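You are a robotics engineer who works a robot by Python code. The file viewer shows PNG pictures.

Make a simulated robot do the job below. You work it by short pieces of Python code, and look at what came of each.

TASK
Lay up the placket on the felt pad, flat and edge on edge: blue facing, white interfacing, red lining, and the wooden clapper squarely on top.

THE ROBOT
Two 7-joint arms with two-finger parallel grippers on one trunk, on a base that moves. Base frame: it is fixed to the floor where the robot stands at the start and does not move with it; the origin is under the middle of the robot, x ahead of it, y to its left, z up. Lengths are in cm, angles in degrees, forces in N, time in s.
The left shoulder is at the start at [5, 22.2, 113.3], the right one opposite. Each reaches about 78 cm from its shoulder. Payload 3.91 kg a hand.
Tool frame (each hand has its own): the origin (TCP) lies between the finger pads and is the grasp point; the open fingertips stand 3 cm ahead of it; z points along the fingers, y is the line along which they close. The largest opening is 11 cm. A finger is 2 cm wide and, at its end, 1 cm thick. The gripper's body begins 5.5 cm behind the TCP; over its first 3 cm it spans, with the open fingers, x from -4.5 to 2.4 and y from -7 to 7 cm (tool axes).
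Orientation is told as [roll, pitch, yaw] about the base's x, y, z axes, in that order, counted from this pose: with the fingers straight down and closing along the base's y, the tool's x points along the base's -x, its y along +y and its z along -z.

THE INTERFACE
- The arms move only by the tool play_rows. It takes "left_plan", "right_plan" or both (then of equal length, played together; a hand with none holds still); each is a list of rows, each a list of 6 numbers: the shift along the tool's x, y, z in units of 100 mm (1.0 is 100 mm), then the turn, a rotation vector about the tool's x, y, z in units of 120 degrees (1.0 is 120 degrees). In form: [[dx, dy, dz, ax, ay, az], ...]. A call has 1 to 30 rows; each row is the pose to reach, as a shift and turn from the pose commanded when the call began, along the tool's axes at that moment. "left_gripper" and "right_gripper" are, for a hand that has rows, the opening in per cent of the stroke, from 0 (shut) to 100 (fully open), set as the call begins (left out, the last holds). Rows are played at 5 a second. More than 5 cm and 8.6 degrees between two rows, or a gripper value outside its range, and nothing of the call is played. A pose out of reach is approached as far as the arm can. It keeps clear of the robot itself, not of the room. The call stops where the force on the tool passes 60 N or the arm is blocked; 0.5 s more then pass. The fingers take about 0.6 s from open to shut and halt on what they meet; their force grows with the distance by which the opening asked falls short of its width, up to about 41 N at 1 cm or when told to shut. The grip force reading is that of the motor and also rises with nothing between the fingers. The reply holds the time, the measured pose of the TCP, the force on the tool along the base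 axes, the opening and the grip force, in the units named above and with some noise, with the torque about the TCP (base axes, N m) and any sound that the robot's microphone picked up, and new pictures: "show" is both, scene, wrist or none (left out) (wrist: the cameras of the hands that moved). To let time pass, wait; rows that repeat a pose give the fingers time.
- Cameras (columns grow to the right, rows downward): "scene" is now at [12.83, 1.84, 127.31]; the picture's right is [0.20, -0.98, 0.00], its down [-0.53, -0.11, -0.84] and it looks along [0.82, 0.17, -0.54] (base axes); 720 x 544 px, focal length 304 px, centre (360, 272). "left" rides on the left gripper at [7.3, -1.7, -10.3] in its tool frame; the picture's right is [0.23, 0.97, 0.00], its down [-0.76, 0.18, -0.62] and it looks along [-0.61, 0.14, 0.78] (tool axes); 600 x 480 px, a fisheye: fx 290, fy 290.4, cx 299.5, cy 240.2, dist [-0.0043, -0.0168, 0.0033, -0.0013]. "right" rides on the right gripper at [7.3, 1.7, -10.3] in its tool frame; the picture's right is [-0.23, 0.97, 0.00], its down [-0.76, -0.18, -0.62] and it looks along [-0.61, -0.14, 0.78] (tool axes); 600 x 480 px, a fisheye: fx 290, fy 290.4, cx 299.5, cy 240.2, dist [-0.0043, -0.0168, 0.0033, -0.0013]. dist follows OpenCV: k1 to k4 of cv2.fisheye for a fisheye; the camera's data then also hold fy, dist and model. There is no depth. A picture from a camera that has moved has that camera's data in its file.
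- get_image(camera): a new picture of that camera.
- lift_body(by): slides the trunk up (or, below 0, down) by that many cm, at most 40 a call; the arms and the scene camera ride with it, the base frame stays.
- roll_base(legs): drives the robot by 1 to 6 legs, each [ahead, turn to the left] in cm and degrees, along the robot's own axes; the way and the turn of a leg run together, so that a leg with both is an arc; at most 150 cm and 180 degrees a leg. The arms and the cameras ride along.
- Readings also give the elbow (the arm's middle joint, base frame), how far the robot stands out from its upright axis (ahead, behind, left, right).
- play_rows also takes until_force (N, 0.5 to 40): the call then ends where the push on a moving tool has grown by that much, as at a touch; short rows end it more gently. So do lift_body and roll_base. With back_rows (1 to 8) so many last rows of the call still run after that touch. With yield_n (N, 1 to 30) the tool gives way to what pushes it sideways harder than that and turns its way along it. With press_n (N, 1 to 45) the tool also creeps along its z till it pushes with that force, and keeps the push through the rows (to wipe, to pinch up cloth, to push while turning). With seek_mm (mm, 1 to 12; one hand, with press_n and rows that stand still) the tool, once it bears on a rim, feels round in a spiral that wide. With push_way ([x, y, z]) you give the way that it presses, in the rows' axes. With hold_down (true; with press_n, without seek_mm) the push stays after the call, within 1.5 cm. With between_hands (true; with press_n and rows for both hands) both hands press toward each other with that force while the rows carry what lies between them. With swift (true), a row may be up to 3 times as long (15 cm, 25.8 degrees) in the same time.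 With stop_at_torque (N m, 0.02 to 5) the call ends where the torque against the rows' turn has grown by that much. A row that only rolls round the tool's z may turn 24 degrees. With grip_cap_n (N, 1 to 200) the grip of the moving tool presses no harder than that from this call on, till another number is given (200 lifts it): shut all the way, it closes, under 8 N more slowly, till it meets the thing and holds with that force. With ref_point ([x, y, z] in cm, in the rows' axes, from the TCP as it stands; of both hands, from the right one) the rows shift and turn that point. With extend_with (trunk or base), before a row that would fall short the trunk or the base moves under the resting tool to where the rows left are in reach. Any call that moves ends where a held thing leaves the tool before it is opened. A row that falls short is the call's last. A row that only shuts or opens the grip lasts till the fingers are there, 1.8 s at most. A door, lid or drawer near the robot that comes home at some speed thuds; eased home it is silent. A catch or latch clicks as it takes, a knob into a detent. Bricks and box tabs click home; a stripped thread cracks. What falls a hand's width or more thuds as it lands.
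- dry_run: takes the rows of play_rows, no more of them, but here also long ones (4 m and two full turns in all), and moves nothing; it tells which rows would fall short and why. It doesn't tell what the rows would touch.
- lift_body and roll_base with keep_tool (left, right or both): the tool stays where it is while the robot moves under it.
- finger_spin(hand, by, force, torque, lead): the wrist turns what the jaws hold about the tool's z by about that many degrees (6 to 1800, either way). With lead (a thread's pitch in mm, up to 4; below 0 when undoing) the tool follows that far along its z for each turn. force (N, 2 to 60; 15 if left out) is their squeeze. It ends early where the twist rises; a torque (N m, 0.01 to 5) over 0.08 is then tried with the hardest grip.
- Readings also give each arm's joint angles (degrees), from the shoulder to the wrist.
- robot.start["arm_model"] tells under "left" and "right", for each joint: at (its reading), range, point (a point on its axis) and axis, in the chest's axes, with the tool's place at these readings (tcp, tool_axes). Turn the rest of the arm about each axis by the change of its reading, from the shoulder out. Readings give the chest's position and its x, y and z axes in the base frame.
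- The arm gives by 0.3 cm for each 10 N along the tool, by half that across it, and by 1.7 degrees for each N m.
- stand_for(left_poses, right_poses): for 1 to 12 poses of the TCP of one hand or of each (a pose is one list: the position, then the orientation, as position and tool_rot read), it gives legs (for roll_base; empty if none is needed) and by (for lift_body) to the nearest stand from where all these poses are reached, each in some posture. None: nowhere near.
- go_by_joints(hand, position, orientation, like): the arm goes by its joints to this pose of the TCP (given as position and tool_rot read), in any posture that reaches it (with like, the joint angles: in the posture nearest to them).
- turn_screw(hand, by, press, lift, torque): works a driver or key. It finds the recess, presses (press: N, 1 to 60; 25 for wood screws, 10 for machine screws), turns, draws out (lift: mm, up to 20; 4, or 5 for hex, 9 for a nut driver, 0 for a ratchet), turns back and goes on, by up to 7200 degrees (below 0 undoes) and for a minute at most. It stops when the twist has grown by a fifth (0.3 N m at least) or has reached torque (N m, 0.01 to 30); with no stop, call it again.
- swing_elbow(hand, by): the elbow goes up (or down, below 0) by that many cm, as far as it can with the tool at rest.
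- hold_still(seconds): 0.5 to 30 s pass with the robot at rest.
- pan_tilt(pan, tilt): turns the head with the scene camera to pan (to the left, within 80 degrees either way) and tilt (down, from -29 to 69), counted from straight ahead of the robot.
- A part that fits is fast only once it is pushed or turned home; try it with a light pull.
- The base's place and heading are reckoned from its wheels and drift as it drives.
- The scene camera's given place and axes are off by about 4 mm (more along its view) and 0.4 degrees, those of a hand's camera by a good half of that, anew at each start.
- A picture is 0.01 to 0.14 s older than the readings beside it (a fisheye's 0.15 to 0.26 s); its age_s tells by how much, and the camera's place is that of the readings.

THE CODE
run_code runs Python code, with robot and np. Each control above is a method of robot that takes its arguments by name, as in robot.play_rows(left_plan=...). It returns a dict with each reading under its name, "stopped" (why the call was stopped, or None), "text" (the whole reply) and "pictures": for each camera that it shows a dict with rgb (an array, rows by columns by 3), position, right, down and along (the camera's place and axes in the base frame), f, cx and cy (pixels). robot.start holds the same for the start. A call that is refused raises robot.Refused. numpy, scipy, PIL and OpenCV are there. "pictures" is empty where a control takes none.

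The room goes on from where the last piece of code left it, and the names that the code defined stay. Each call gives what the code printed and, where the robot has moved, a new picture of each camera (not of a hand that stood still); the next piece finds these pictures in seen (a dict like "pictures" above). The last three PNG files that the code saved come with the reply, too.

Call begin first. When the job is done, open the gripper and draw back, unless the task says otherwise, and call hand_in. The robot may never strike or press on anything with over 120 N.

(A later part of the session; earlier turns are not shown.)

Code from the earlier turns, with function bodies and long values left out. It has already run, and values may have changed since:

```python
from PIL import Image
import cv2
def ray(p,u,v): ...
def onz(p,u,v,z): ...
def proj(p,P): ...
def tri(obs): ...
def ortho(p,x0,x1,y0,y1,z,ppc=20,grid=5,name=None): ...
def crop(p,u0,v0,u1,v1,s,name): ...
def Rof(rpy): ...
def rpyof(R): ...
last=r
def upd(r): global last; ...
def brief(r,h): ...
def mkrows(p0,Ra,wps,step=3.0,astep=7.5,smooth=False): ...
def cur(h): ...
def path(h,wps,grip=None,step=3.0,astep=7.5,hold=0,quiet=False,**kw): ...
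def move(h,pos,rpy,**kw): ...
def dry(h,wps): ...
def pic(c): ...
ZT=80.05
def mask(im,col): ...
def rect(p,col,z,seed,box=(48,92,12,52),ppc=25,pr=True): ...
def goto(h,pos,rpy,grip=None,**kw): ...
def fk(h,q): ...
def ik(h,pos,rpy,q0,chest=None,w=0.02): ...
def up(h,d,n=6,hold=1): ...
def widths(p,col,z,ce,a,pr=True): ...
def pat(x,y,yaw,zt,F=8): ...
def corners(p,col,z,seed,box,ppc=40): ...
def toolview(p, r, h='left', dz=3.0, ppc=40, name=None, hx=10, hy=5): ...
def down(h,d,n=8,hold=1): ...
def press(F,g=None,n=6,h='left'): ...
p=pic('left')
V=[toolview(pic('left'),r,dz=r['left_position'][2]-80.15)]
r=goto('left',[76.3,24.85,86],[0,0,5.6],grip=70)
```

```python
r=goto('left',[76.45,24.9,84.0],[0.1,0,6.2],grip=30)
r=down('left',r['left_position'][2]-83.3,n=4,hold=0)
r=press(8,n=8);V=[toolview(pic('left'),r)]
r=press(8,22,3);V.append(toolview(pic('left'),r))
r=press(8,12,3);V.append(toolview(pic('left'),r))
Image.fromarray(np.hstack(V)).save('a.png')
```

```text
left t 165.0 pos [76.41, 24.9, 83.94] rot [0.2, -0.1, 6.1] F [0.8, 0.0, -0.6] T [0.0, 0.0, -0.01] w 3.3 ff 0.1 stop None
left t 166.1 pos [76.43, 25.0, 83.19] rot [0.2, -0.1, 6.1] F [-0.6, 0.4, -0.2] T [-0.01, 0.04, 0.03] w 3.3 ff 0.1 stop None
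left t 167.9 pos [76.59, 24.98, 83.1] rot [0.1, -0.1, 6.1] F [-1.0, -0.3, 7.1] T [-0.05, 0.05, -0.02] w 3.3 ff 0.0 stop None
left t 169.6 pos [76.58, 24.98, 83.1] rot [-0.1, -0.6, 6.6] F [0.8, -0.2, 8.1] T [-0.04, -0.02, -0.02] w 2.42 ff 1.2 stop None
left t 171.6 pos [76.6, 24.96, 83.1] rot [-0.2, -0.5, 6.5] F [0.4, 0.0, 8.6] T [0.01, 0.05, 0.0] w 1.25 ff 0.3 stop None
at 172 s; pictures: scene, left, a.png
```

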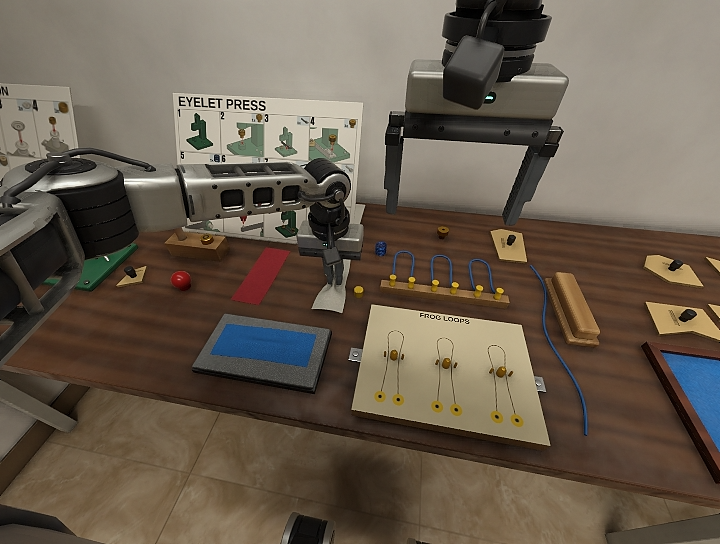

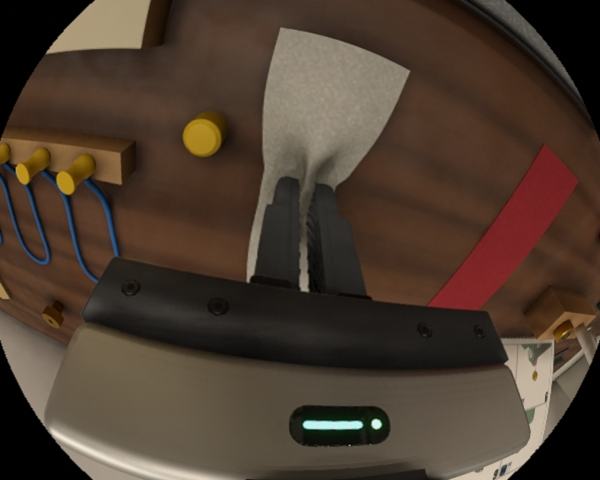

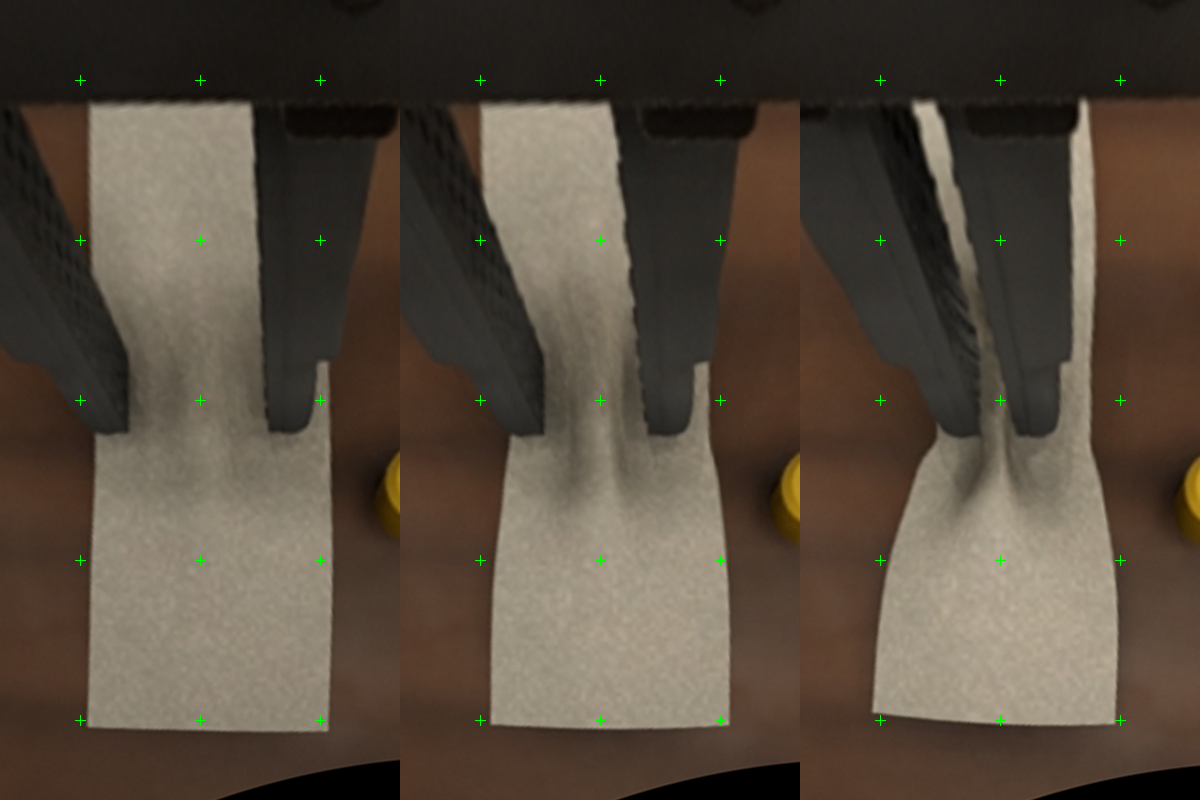

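```python
# tool x = -base x here: a base roll of +0.4 deg is -0.4 deg about tool x
r=upd(robot.play_rows(left_plan=[[0,0,0,-0.4/120,0,0]]*3,press_n=7));brief(r,'left')
r=press(7,0,4);V=[toolview(pic('left'),r)]
r=up('left',8,n=10,hold=1)
V.append(toolview(pic('left'),r,dz=3.5))
Image.fromarray(np.hstack(V)).save('a.png')
```

```text
left t 172.4 pos [76.59, 24.94, 83.1] rot [0.1, -0.7, 6.6] F [0.7, -0.9, 6.3] T [-0.05, 0.01, 0.01] w 1.27 ff 0.2 stop None
left t 178.2 pos [76.48, 24.82, 83.09] rot [0.3, -0.4, 6.6] F [-0.5, 0.6, 6.9] T [-0.05, 0.01, -0.01] w 0.65 ff 12.5 stop None
left t 180.6 pos [76.52, 24.89, 90.83] rot [0.4, -0.3, 6.7] F [0.1, 0.1, -0.8] T [0.04, -0.01, 0.01] w 0.64 ff 12.5 stop None
at 181 s; pictures: scene, left, a.png
```

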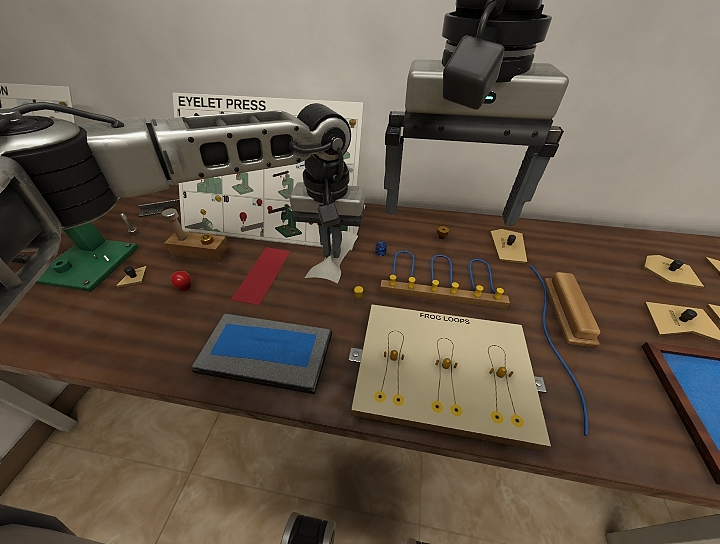

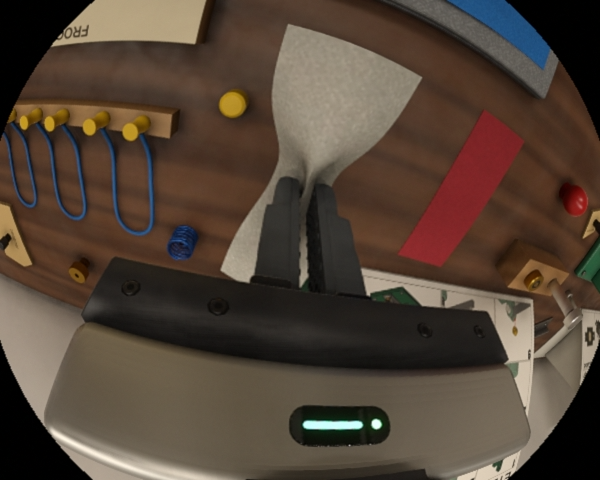

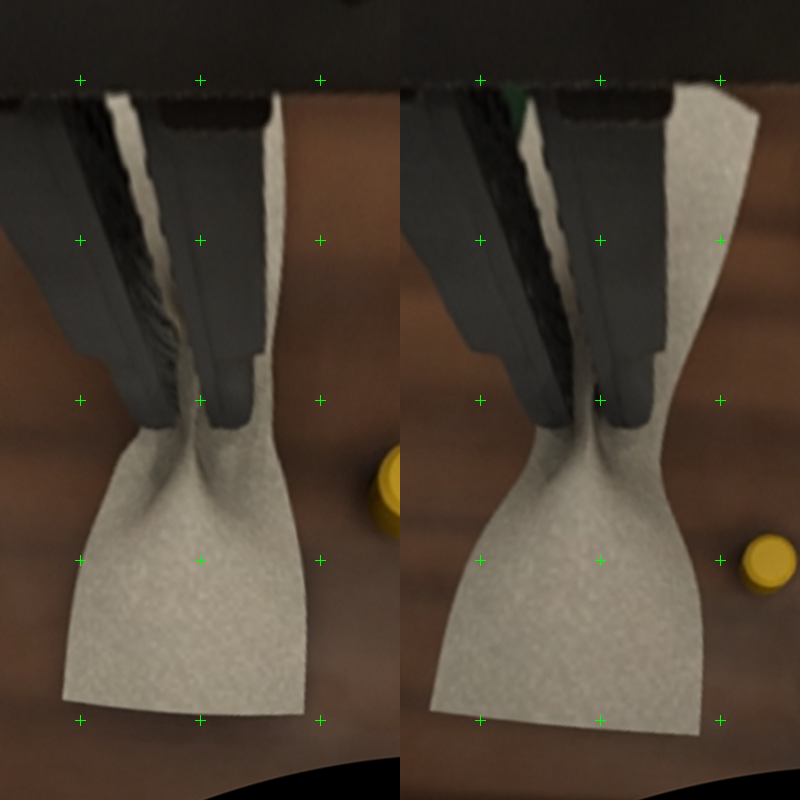

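```python
V=[]
r=down('left',last['left_position'][2]-84.2,n=10);V.append(toolview(pic('left'),r,dz=r['left_position'][2]-80.15))
r=down('left',r['left_position'][2]-83.35,n=5)
r=press(5,n=7);V.append(toolview(pic('left'),r))
r=press(5,18,4);V.append(toolview(pic('left'),r))
r=press(5,31,4);V.append(toolview(pic('left'),r))
Image.fromarray(np.hstack(V)).save('a.png')
r=up('left',3)
r=upd(robot.play_rows(left_plan=[[0]*6]*3,left_gripper=70))
toolview(pic('left'),r,dz=r['left_position'][2]-80.15,name='b.png');
```

```text
left t 182.8 pos [76.45, 24.93, 84.03] rot [0.4, -0.3, 6.7] F [0.2, -0.3, -0.4] T [-0.01, -0.03, 0.01] w 0.64 ff 12.1 stop None
left t 184.1 pos [76.37, 24.89, 83.35] rot [0.4, -0.3, 6.7] F [-0.1, -0.3, 0.5] T [-0.03, -0.03, 0.0] w 0.64 ff 12.7 stop None
left t 185.7 pos [76.29, 25.01, 83.11] rot [0.3, -0.3, 6.7] F [-1.0, 0.7, 5.3] T [0.03, 0.02, -0.04] w 0.64 ff 12.5 stop None
left t 186.9 pos [76.32, 24.99, 83.11] rot [0.3, -0.3, 6.6] F [0.6, 0.8, 4.3] T [-0.03, 0.01, -0.03] w 1.98 ff 0.0 stop None
left t 192.8 pos [76.3, 24.98, 83.1] rot [0.1, -0.3, 6.6] F [-0.5, -2.0, 5.8] T [-0.08, 0.05, 0.0] w 3.45 ff 0.1 stop None
left t 194.5 pos [76.32, 24.89, 85.82] rot [0.3, -0.3, 6.6] F [-0.3, 0.0, -0.7] T [0.0, 0.0, -0.01] w 3.45 ff 0.0 stop None
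at 195 s; pictures: scene, left, a.png, b.png
```

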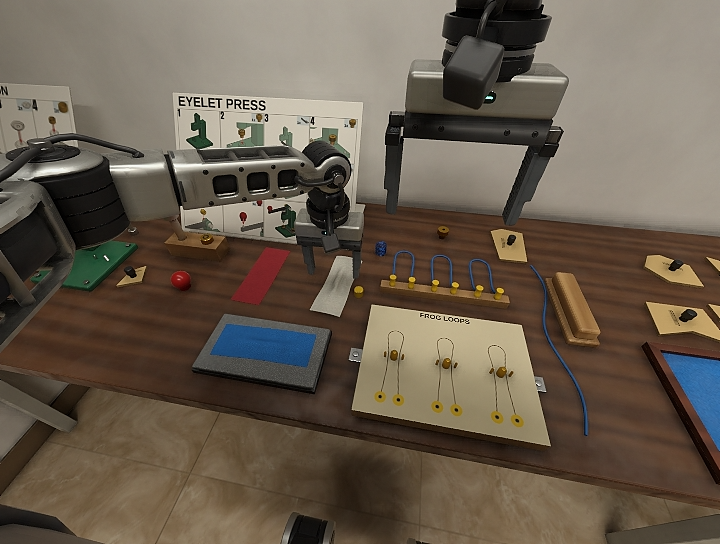

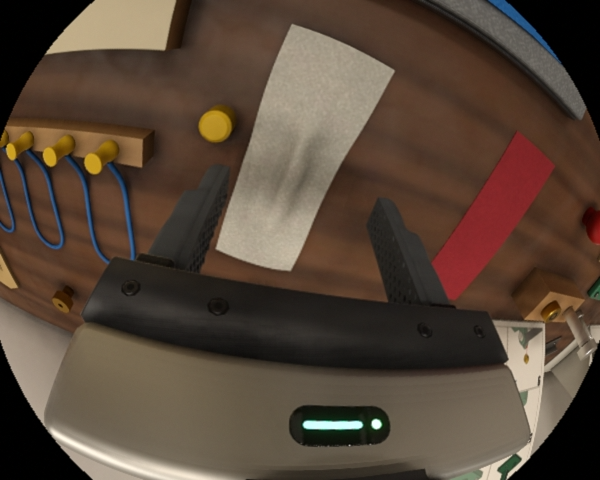

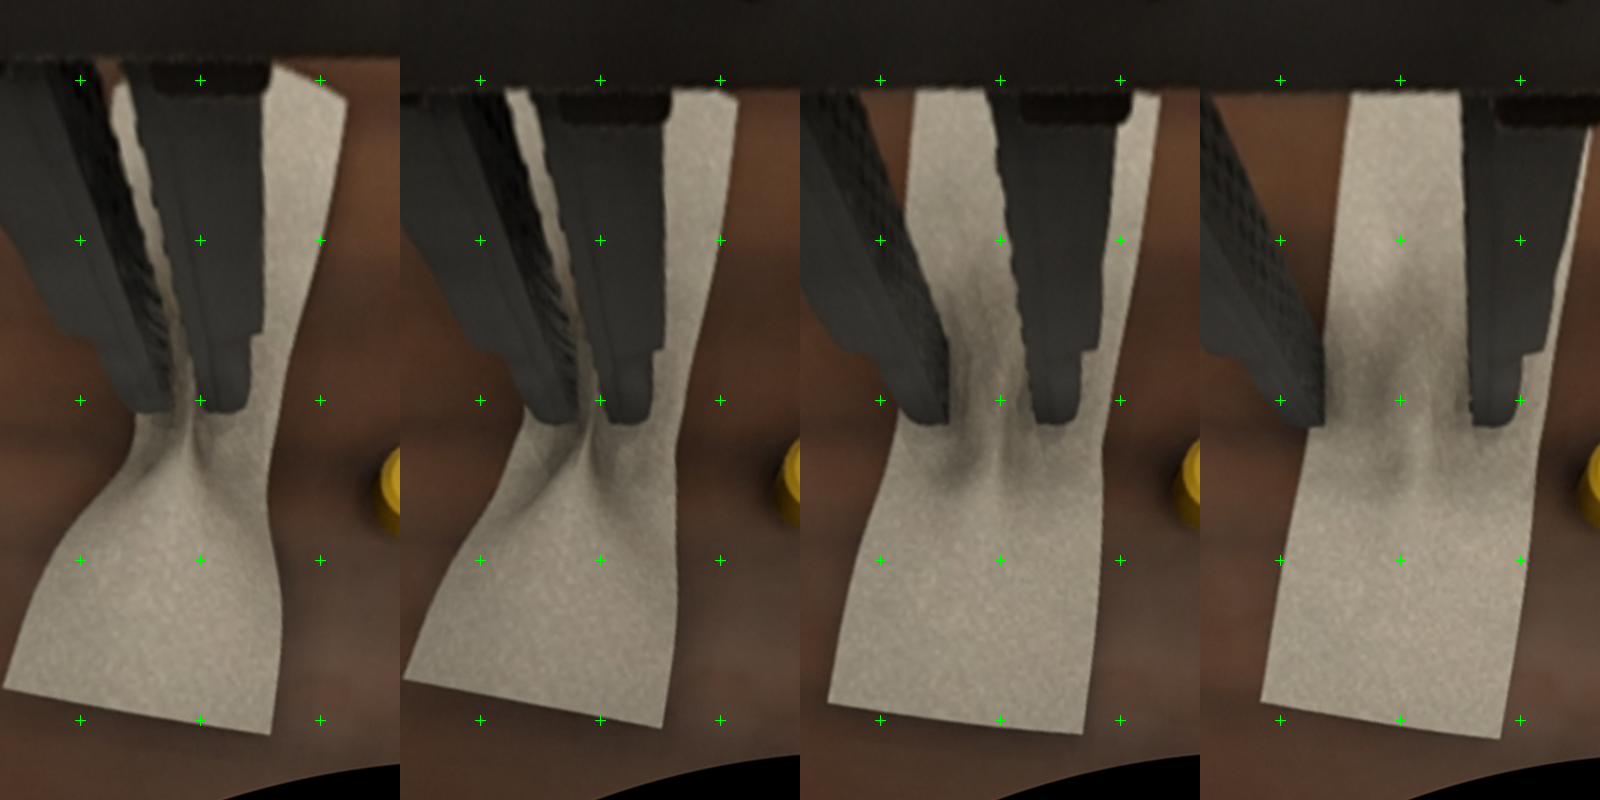

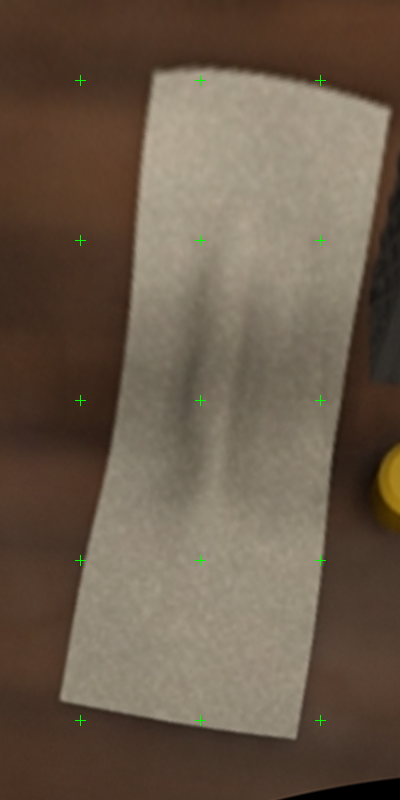

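```python
pat(76.3,24.35,-1.6,83.12,F=10)
r=goto('left',[76.3,24.3,86],[0,0,-1.6],grip=70)
p=pic('left')
toolview(p,r,dz=r['left_position'][2]-80.15,name='a.png')
def mask(im,col):
    f=cv2.GaussianBlur(im,(0,0),1.5).astype(float);R_,G_,B_=f[...,0],f[...,1],f[...,2]
    hsv=cv2.cvtColor(f.astype(np.uint8),cv2.COLOR_RGB2HSV).astype(int);H,Sa,V=hsv[...,0],hsv[...,1],hsv[...,2]
    if col=='blue': m=(B_-R_)>35
    if col=='red': m=((R_-G_)>0.52*R_)&((H<4)|(H>170))&(R_>60)
    if col=='white': m=(B_>66)&(Sa<80)&(G_>80)&(R_>B_)
    if col=='pad': m=(Sa<55)&(V>55)&(V<150)
    return cv2.morphologyEx(m.astype(np.uint8),cv2.MORPH_OPEN,np.ones((5,5),np.uint8))
WH=rect(p,'white',ZT+.1,(70,24))
```

```text
left t 199.2 pos [76.33, 24.39, 83.13] rot [-0.3, -0.2, -1.4] F [-2.5, 1.3, 10.2] T [0.03, 0.09, -0.02] w 0.01 ff 22.9 stop None
left t 200.4 pos [76.3, 24.51, 84.43] rot [-0.3, -0.1, -1.3] F [-0.9, 0.5, -0.1] T [0.0, 0.0, -0.02] w 0.01 ff 22.6 stop None
left t 202.5 pos [76.21, 24.26, 85.87] rot [0.1, 0.0, -1.7] F [-0.4, -0.9, -0.2] T [0.0, 0.01, 0.0] w 7.69 ff 0.0 stop None
white c [76.25 24.24] L 16.12 W 5.95 ang -2.11
at 203 s; pictures: scene, left, a.png
```

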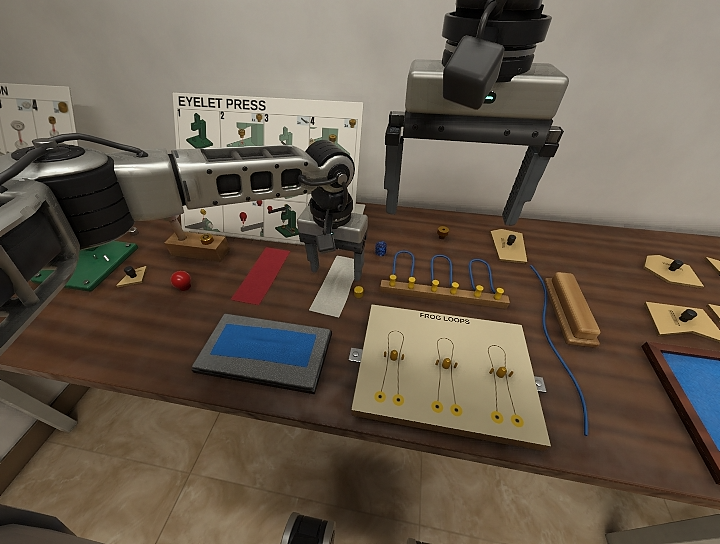

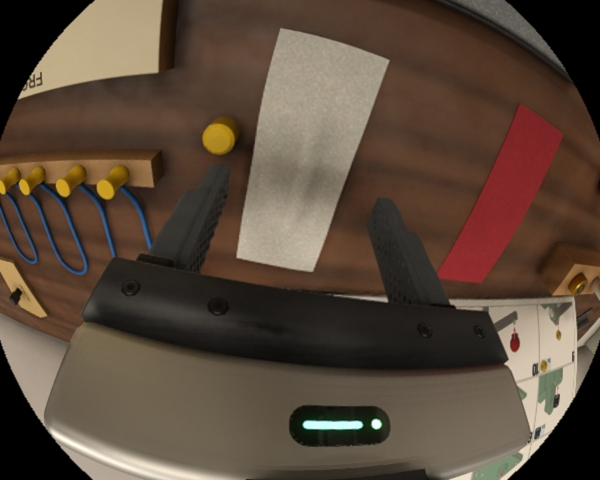

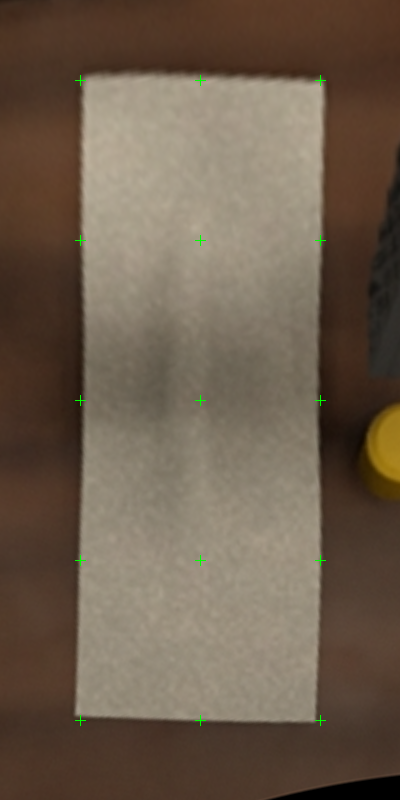

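```python
r=move('left',[76.2,24.14,83.8],[0.15,0,-2.1],grip=30,step=0.5,hold=2)
r=down('left',r['left_position'][2]-83.25,n=4,hold=0)
r=press(8,n=8);V=[toolview(pic('left'),r)]
T=np.array([robot.hold_still(seconds=0.5)['left_ft_torque'] for _ in range(4)]);print(T.mean(0))
Image.fromarray(np.hstack(V)).save('a.png')
```

```text
left t 204.0 pos [76.16, 24.01, 83.77] rot [0.1, 0.0, -1.7] F [1.0, -0.1, -0.5] T [-0.01, 0.02, -0.02] w 3.33 ff 0.1 stop None
left t 205.0 pos [76.32, 24.16, 83.35] rot [0.1, 0.0, -1.7] F [-0.8, 0.0, 0.5] T [0.02, -0.04, 0.01] w 3.33 ff 0.0 stop None
left t 206.8 pos [76.38, 24.06, 83.14] rot [0.0, -0.1, -1.7] F [-2.0, 0.1, 7.9] T [0.0, 0.08, -0.02] w 3.33 ff 0.0 stop None
[-0.0275  0.0525  0.005 ]
at 209 s; pictures: scene, left, a.png
```

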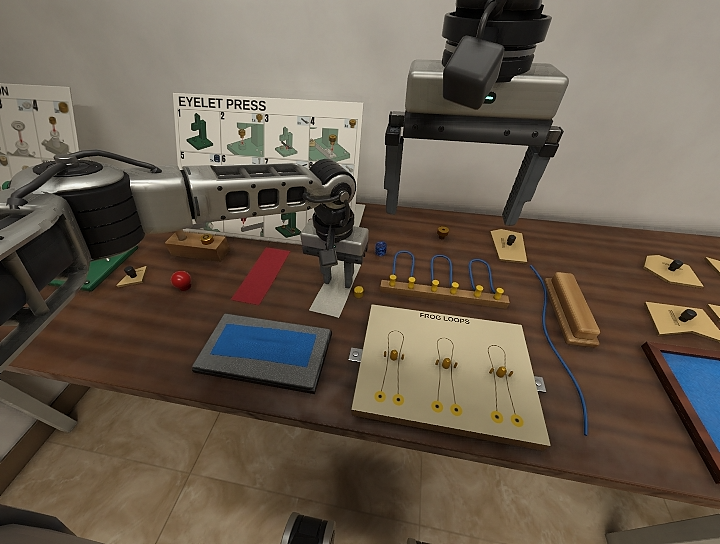

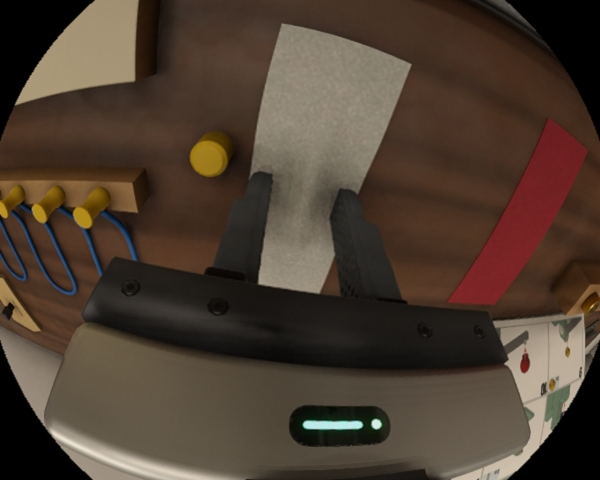

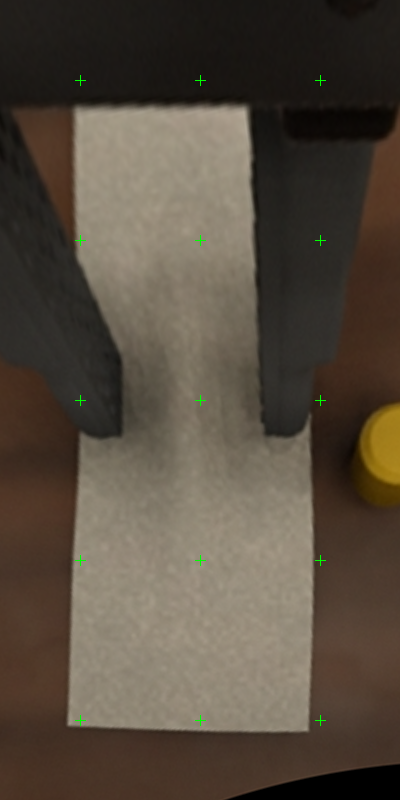

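```python
r=press(8,0,6);V=[toolview(pic('left'),r)]
if r['left_grip_width']<0.35:
    r=up('left',8,n=10,hold=1)
    V.append(toolview(pic('left'),r,dz=3.5))
Image.fromarray(np.hstack(V)).save('a.png')
```

```text
left t 211.1 pos [76.37, 24.04, 83.04] rot [-0.1, -0.1, -1.8] F [0.6, -0.3, 7.1] T [0.01, 0.02, 0.0] w 0.21 ff 40.6 stop None
left t 213.4 pos [76.26, 24.12, 90.59] rot [0.0, 0.2, -1.8] F [-0.7, -0.7, 0.6] T [0.0, -0.01, -0.01] w 0.21 ff 41.3 stop None
at 213 s; pictures: scene, left, a.png
```

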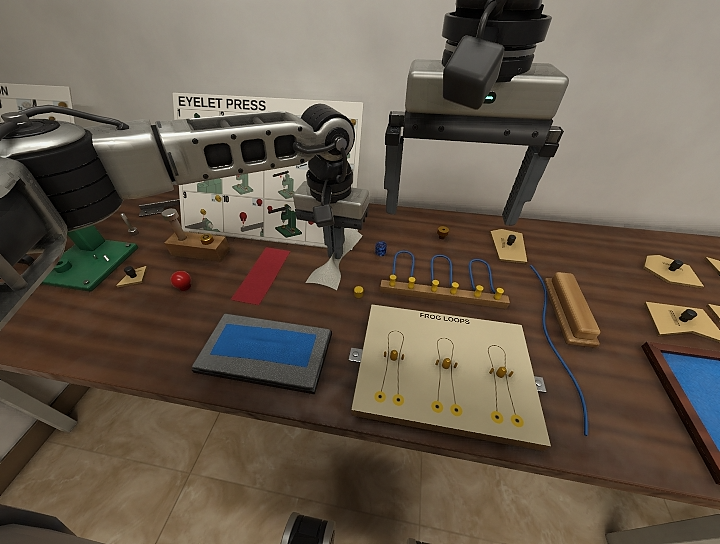

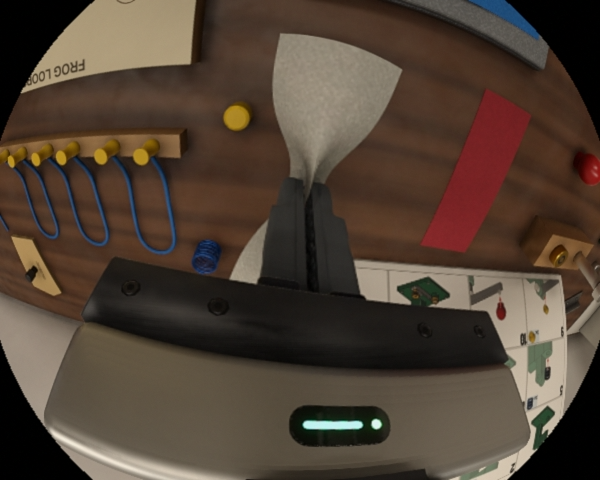

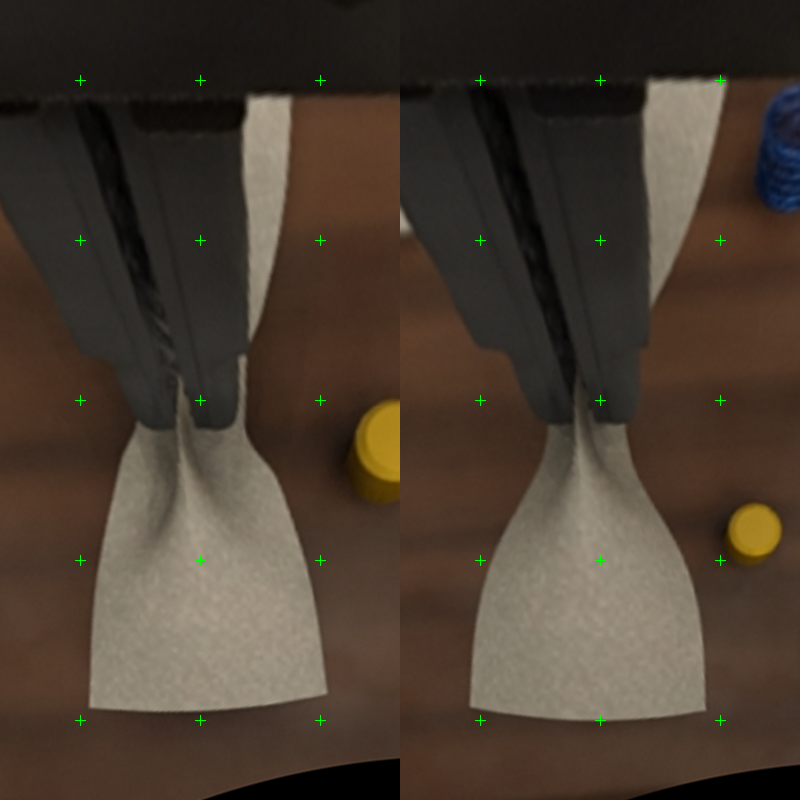

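```python
r=path('left',[([72,26,92],[0,0,8]),([58.73,31.45,91],[0,0,95.7])],step=1.5,astep=4.5,hold=1)
r=move('left',[58.73,31.45,87],[0,0,95.7],step=1,hold=2)
p=pic('left');sp=pic('scene')
Image.fromarray(np.hstack([toolview(p,r,dz=r['left_position'][2]-81.93),toolview(p,r,dz=3.5)])).save('a.png')
crop(sp,190,300,340,400,7,'b.png')
```

```text
left t 218.8 pos [58.8, 31.61, 90.92] rot [0.0, 0.0, 95.6] F [-0.9, 0.2, 0.6] T [0.03, 0.03, -0.03] w 0.22 ff 41.4 stop None
left t 220.2 pos [58.49, 31.43, 87.22] rot [-0.1, 0.0, 95.5] F [0.4, 0.9, 0.2] T [0.01, -0.01, -0.02] w 0.22 ff 41.2 stop None
at 220 s; pictures: scene, left, a.png, b.png
```

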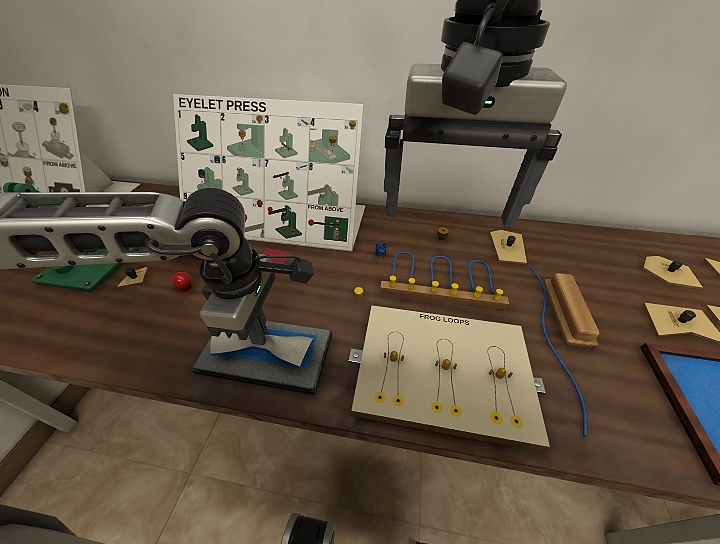

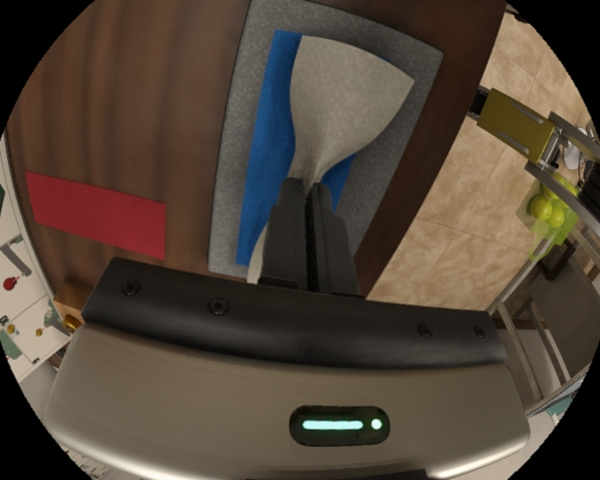

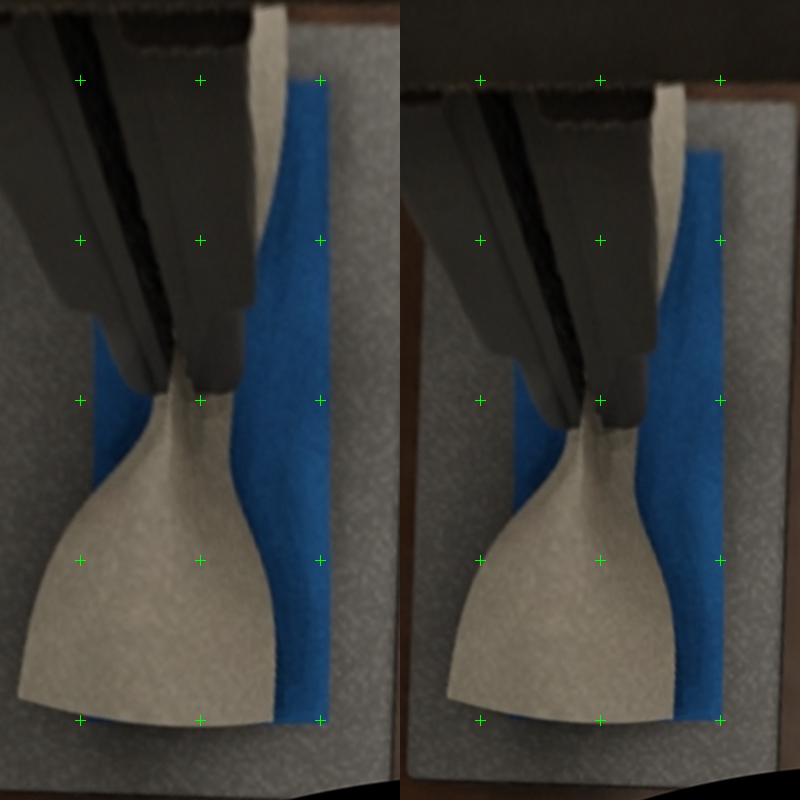

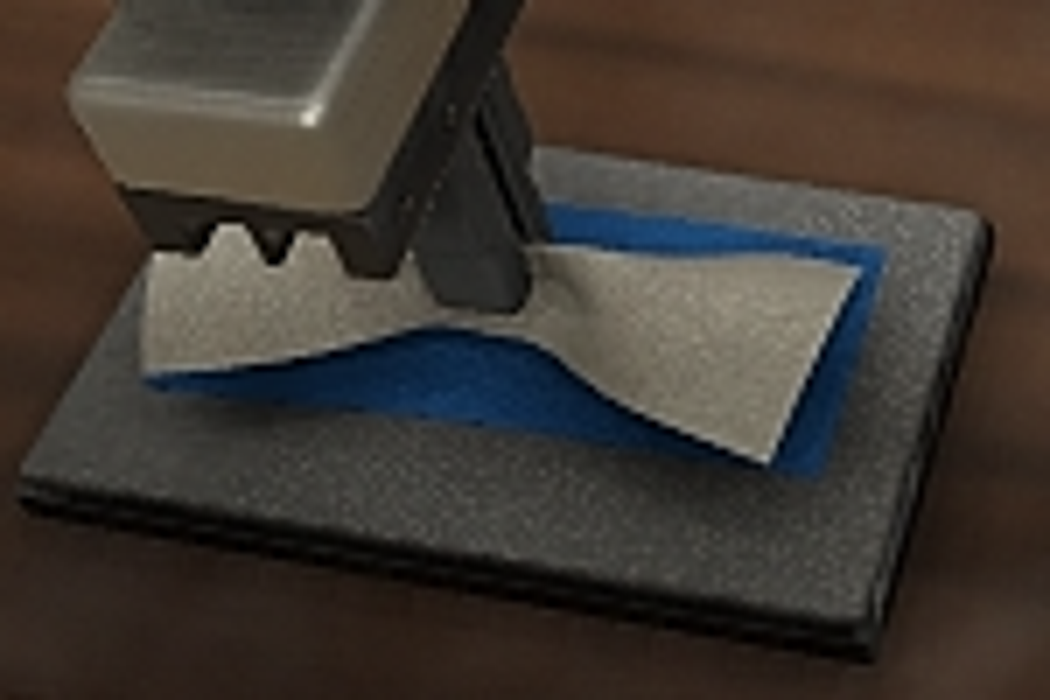

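```python
r=move('left',[58.95,31.52,86.6],[0,0,95.7],step=0.3,hold=2)
V=[toolview(pic('left'),r,dz=r['left_position'][2]-81.93)]
r=down('left',r['left_position'][2]-85.5,n=6);V.append(toolview(pic('left'),r,dz=r['left_position'][2]-81.98))
Image.fromarray(np.hstack(V)).save('a.png')
crop(pic('scene'),190,300,340,400,7,'b.png')
```

```text
left t 221.3 pos [59.13, 31.57, 86.62] rot [0.0, -0.1, 95.9] F [0.3, 0.0, -0.7] T [0.03, 0.01, -0.04] w 0.22 ff 41.2 stop None
left t 222.8 pos [59.19, 31.43, 85.38] rot [0.0, -0.1, 95.9] F [0.0, 0.2, 0.6] T [0.03, 0.0, -0.05] w 0.22 ff 41.2 stop None
at 223 s; pictures: scene, left, a.png, b.png
```

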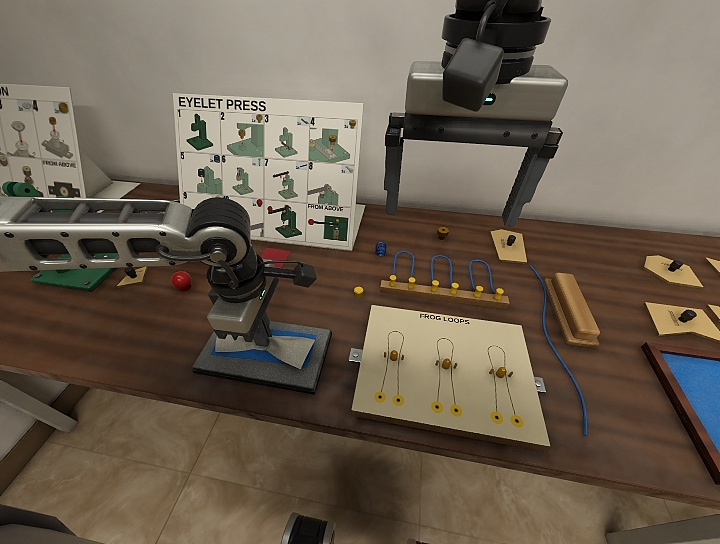

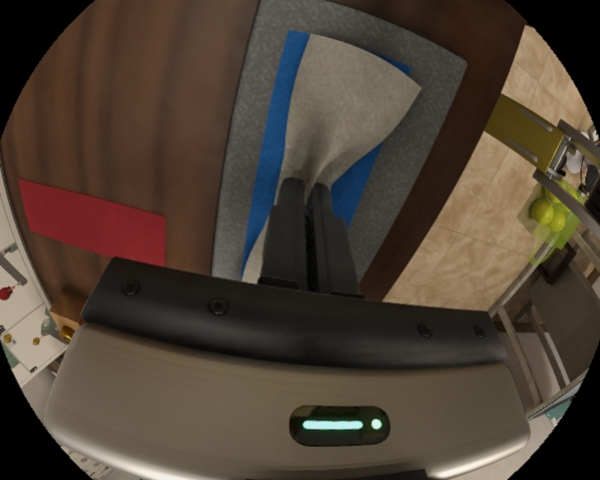

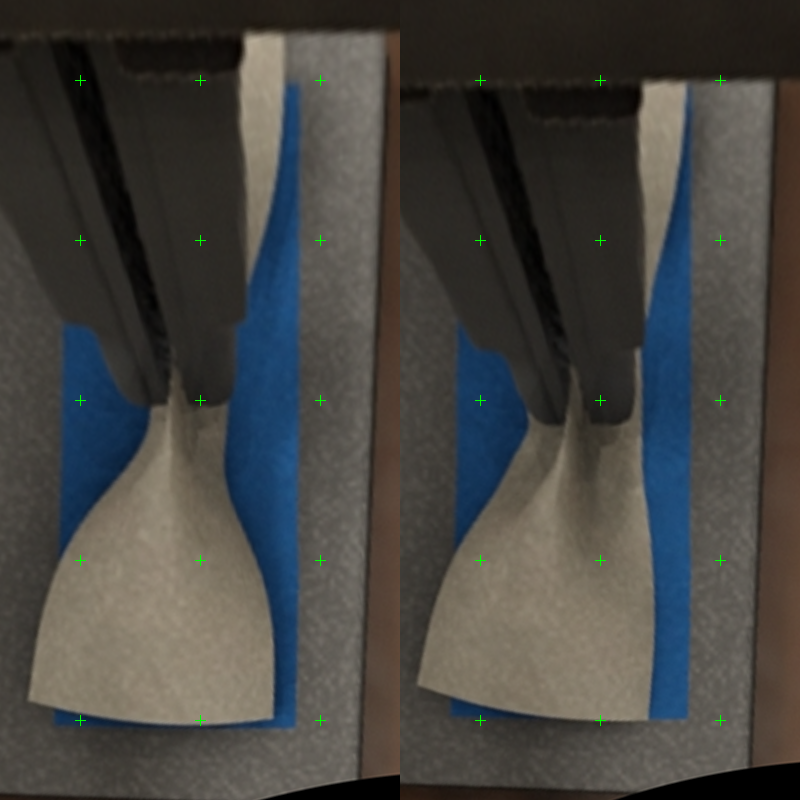

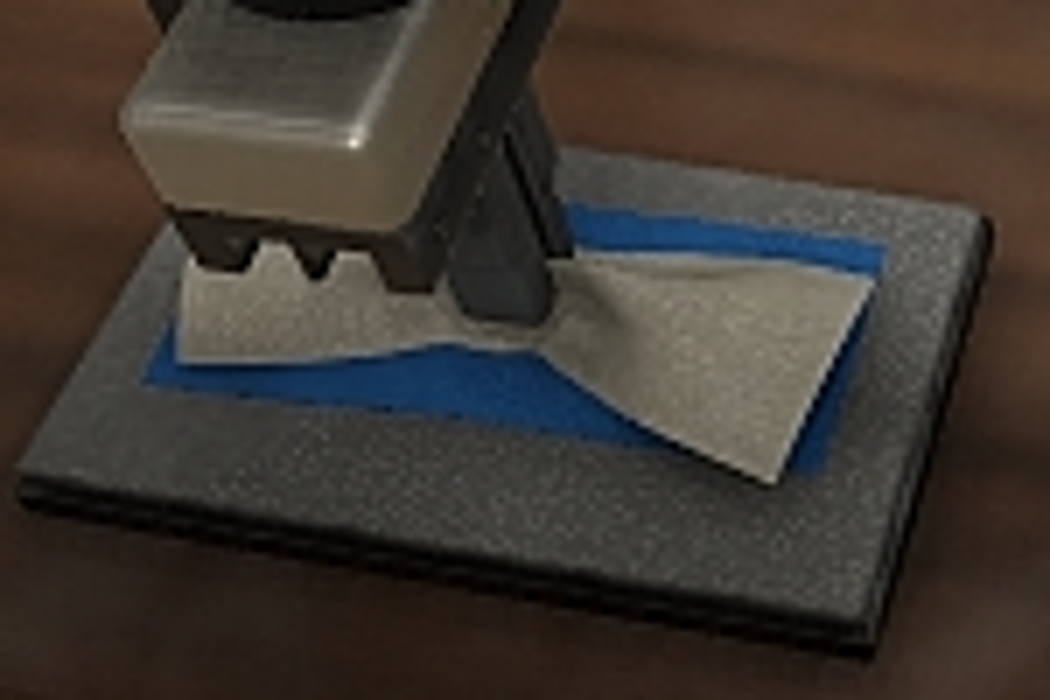

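```python
p=seen['left'];sp=seen['scene']
def sc(u,v): return 190+u/7-0.5,300+v/7-0.5
print('white near end',tri([(sp,*sc(775,485)),(p,421,88)]),tri([(sp,*sc(877,280)),(p,311,35)]))
print('blue near end',tri([(sp,*sc(820,478)),(p,412,69)]),tri([(sp,*sc(888,246)),(p,289,30)]))
for z in (82,82.5,83): print(z,onz(sp,*sc(180,363),z).round(2),onz(sp,*sc(775,485),z).round(2),onz(sp,*sc(877,280),z).round(2))
print('blue',onz(sp,*sc(143,383),81.95).round(2),onz(sp,*sc(820,478),81.95).round(2),onz(sp,*sc(888,246),81.95).round(2))
pr=pic('right'); crop(pr,380,0,540,120,7,'a.png')
```

```text
white near end (array([55.76, 24.07, 82.98]), [0.14, 0.14]) (array([61.13, 23.77, 82.9 ]), [0.08, 0.08])
blue near end (array([56.36, 23.38, 82.49]), [0.1, 0.1]) (array([62.06, 23.84, 82.91]), [0.07, 0.07])
82 [55.71 38.89 82.  ] [56.16 24.53 82.  ] [61.61 24.13 82.  ]
82.5 [55.49 38.57 82.5 ] [55.93 24.36 82.5 ] [61.32 23.97 82.5 ]
83 [55.27 38.24 83.  ] [55.71 24.2  83.  ] [61.03 23.81 83.  ]
blue [55.08 39.46 81.95] [56.57 23.64 81.95] [62.59 24.21 81.95]
at 223 s; pictures: a.png
```

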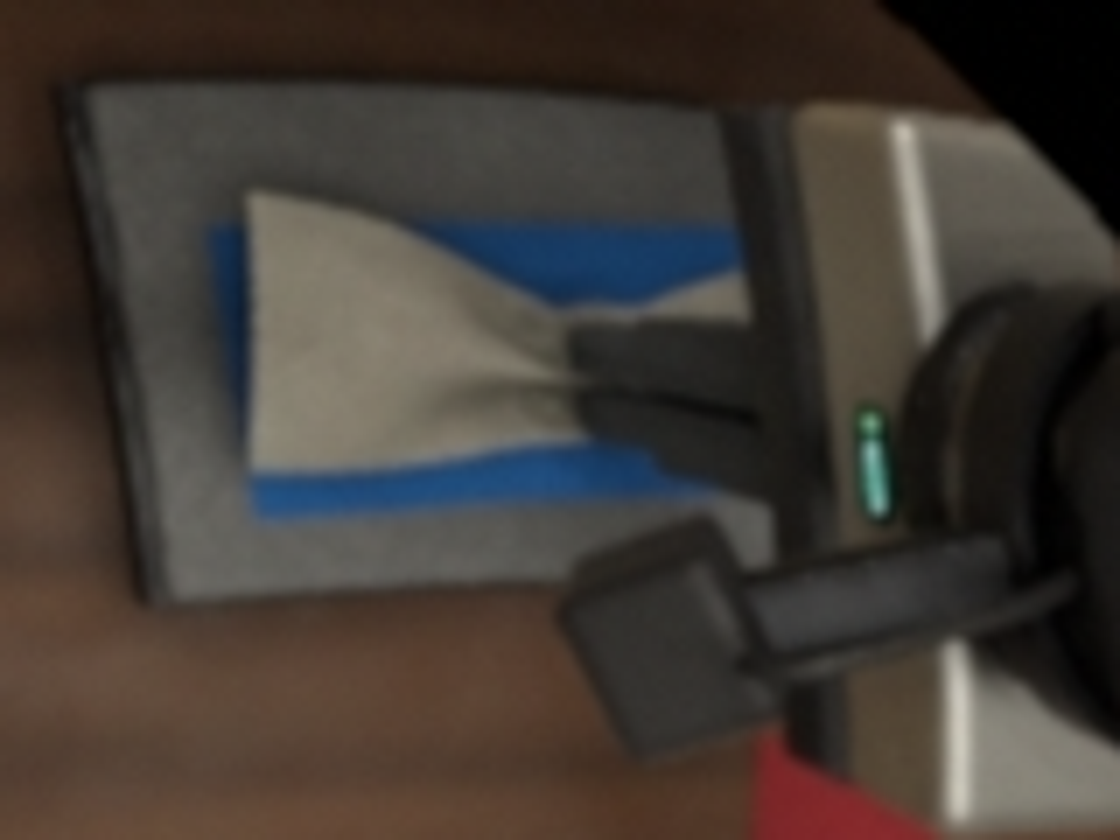

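```python
r=press(3.5,n=8);V=[toolview(pic('left'),r)]
r=press(3.5,17,4);V.append(toolview(pic('left'),r))
Image.fromarray(np.hstack(V)).save('a.png')
crop(pic('scene'),190,300,340,400,7,'b.png')
```

```text
left t 224.6 pos [59.05, 31.45, 85.09] rot [0.0, -0.1, 95.9] F [-0.1, 0.6, 3.6] T [-0.03, 0.02, -0.06] w 0.22 ff 41.4 stop None
left t 230.4 pos [59.06, 31.44, 85.04] rot [0.0, -0.1, 95.9] F [0.4, 0.7, 1.4] T [0.03, -0.03, 0.01] w 1.91 ff 0.1 stop None
at 230 s; pictures: scene, left, a.png, b.png
```

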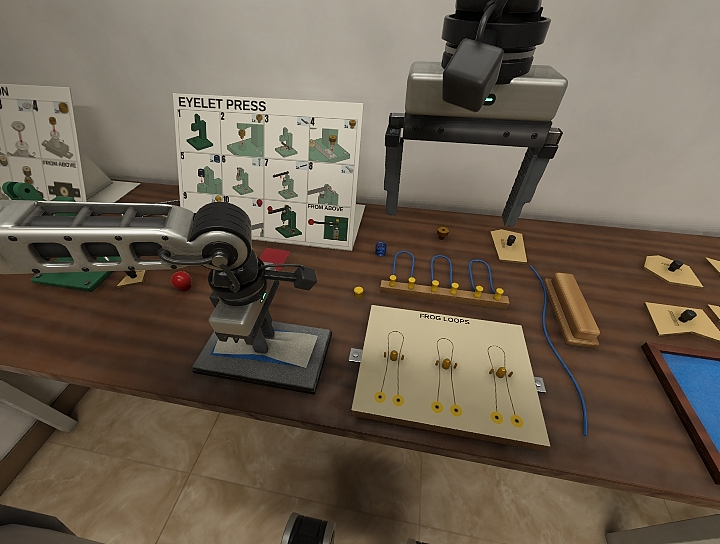

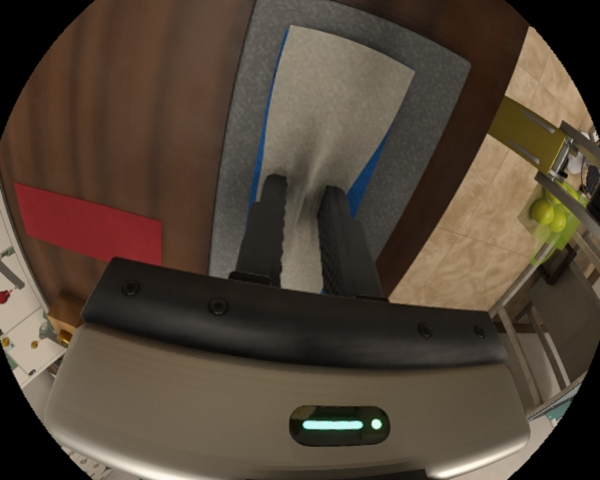

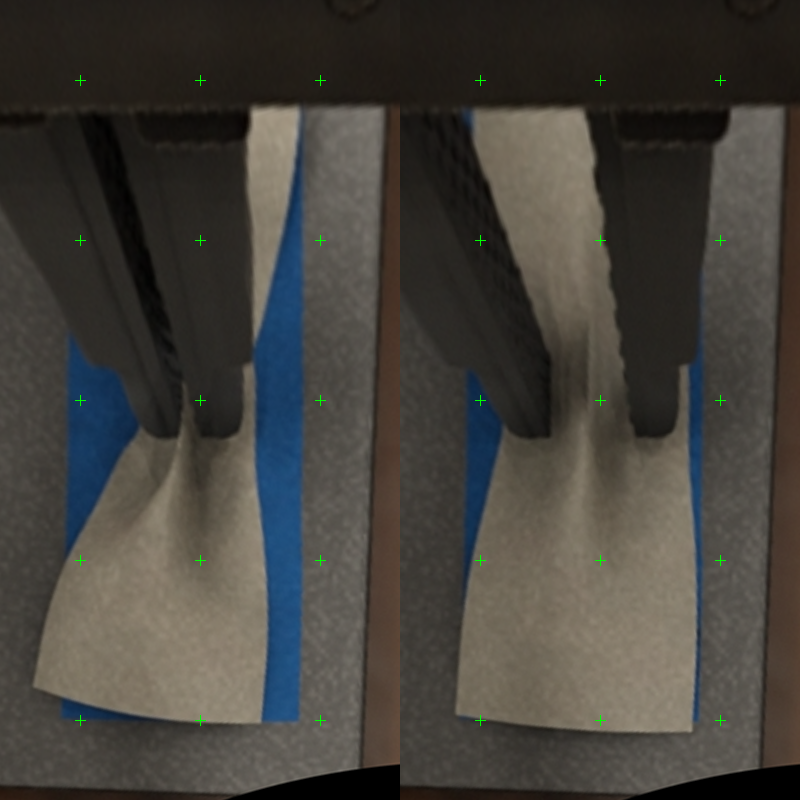

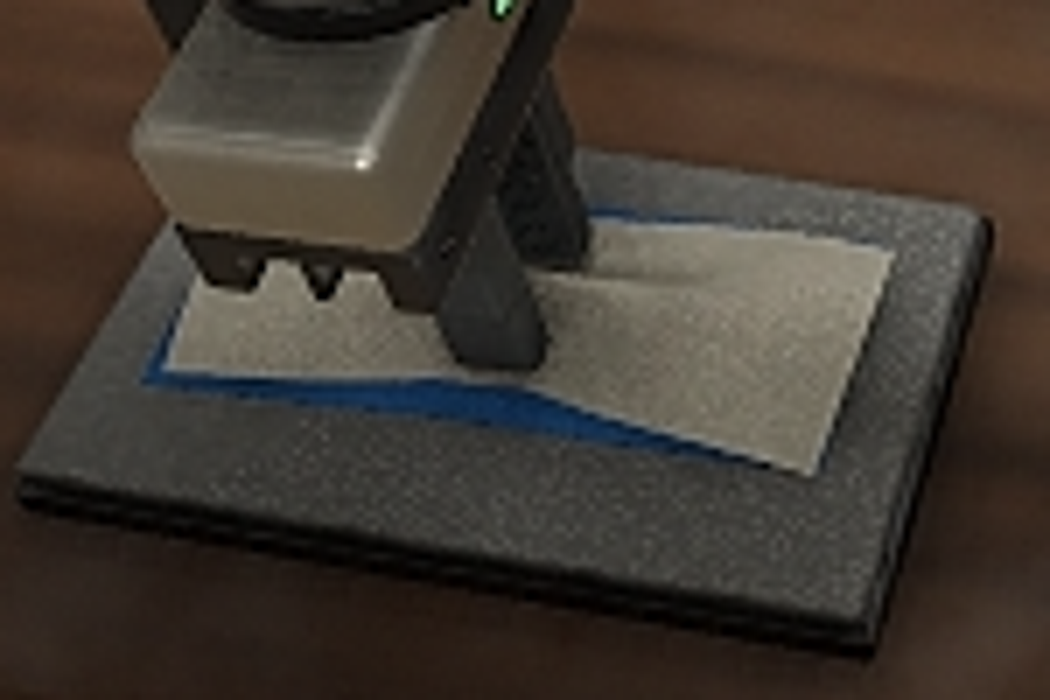

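```python
r=upd(robot.play_rows(left_plan=[[-0.02*i/4,0.015*i/4,0,0,0,0] for i in (1,2,3,4,4,4)],press_n=3));brief(r,'left')
V=[toolview(pic('left'),r)]
r=press(3.5,29,4);V.append(toolview(pic('left'),r))
Image.fromarray(np.hstack(V)).save('a.png')
crop(pic('scene'),190,300,340,400,7,'b.png')
```

```text
left t 231.8 pos [58.91, 31.65, 84.97] rot [-0.1, 0.0, 95.9] F [-0.3, -0.5, 6.3] T [-0.02, 0.06, -0.04] w 1.91 ff 0.1 stop None
left t 233.0 pos [58.98, 31.58, 84.99] rot [-0.1, 0.0, 95.9] F [-0.2, -0.7, 2.9] T [-0.01, 0.02, 0.01] w 3.19 ff 0.1 stop None
at 233 s; pictures: scene, left, a.png, b.png
```

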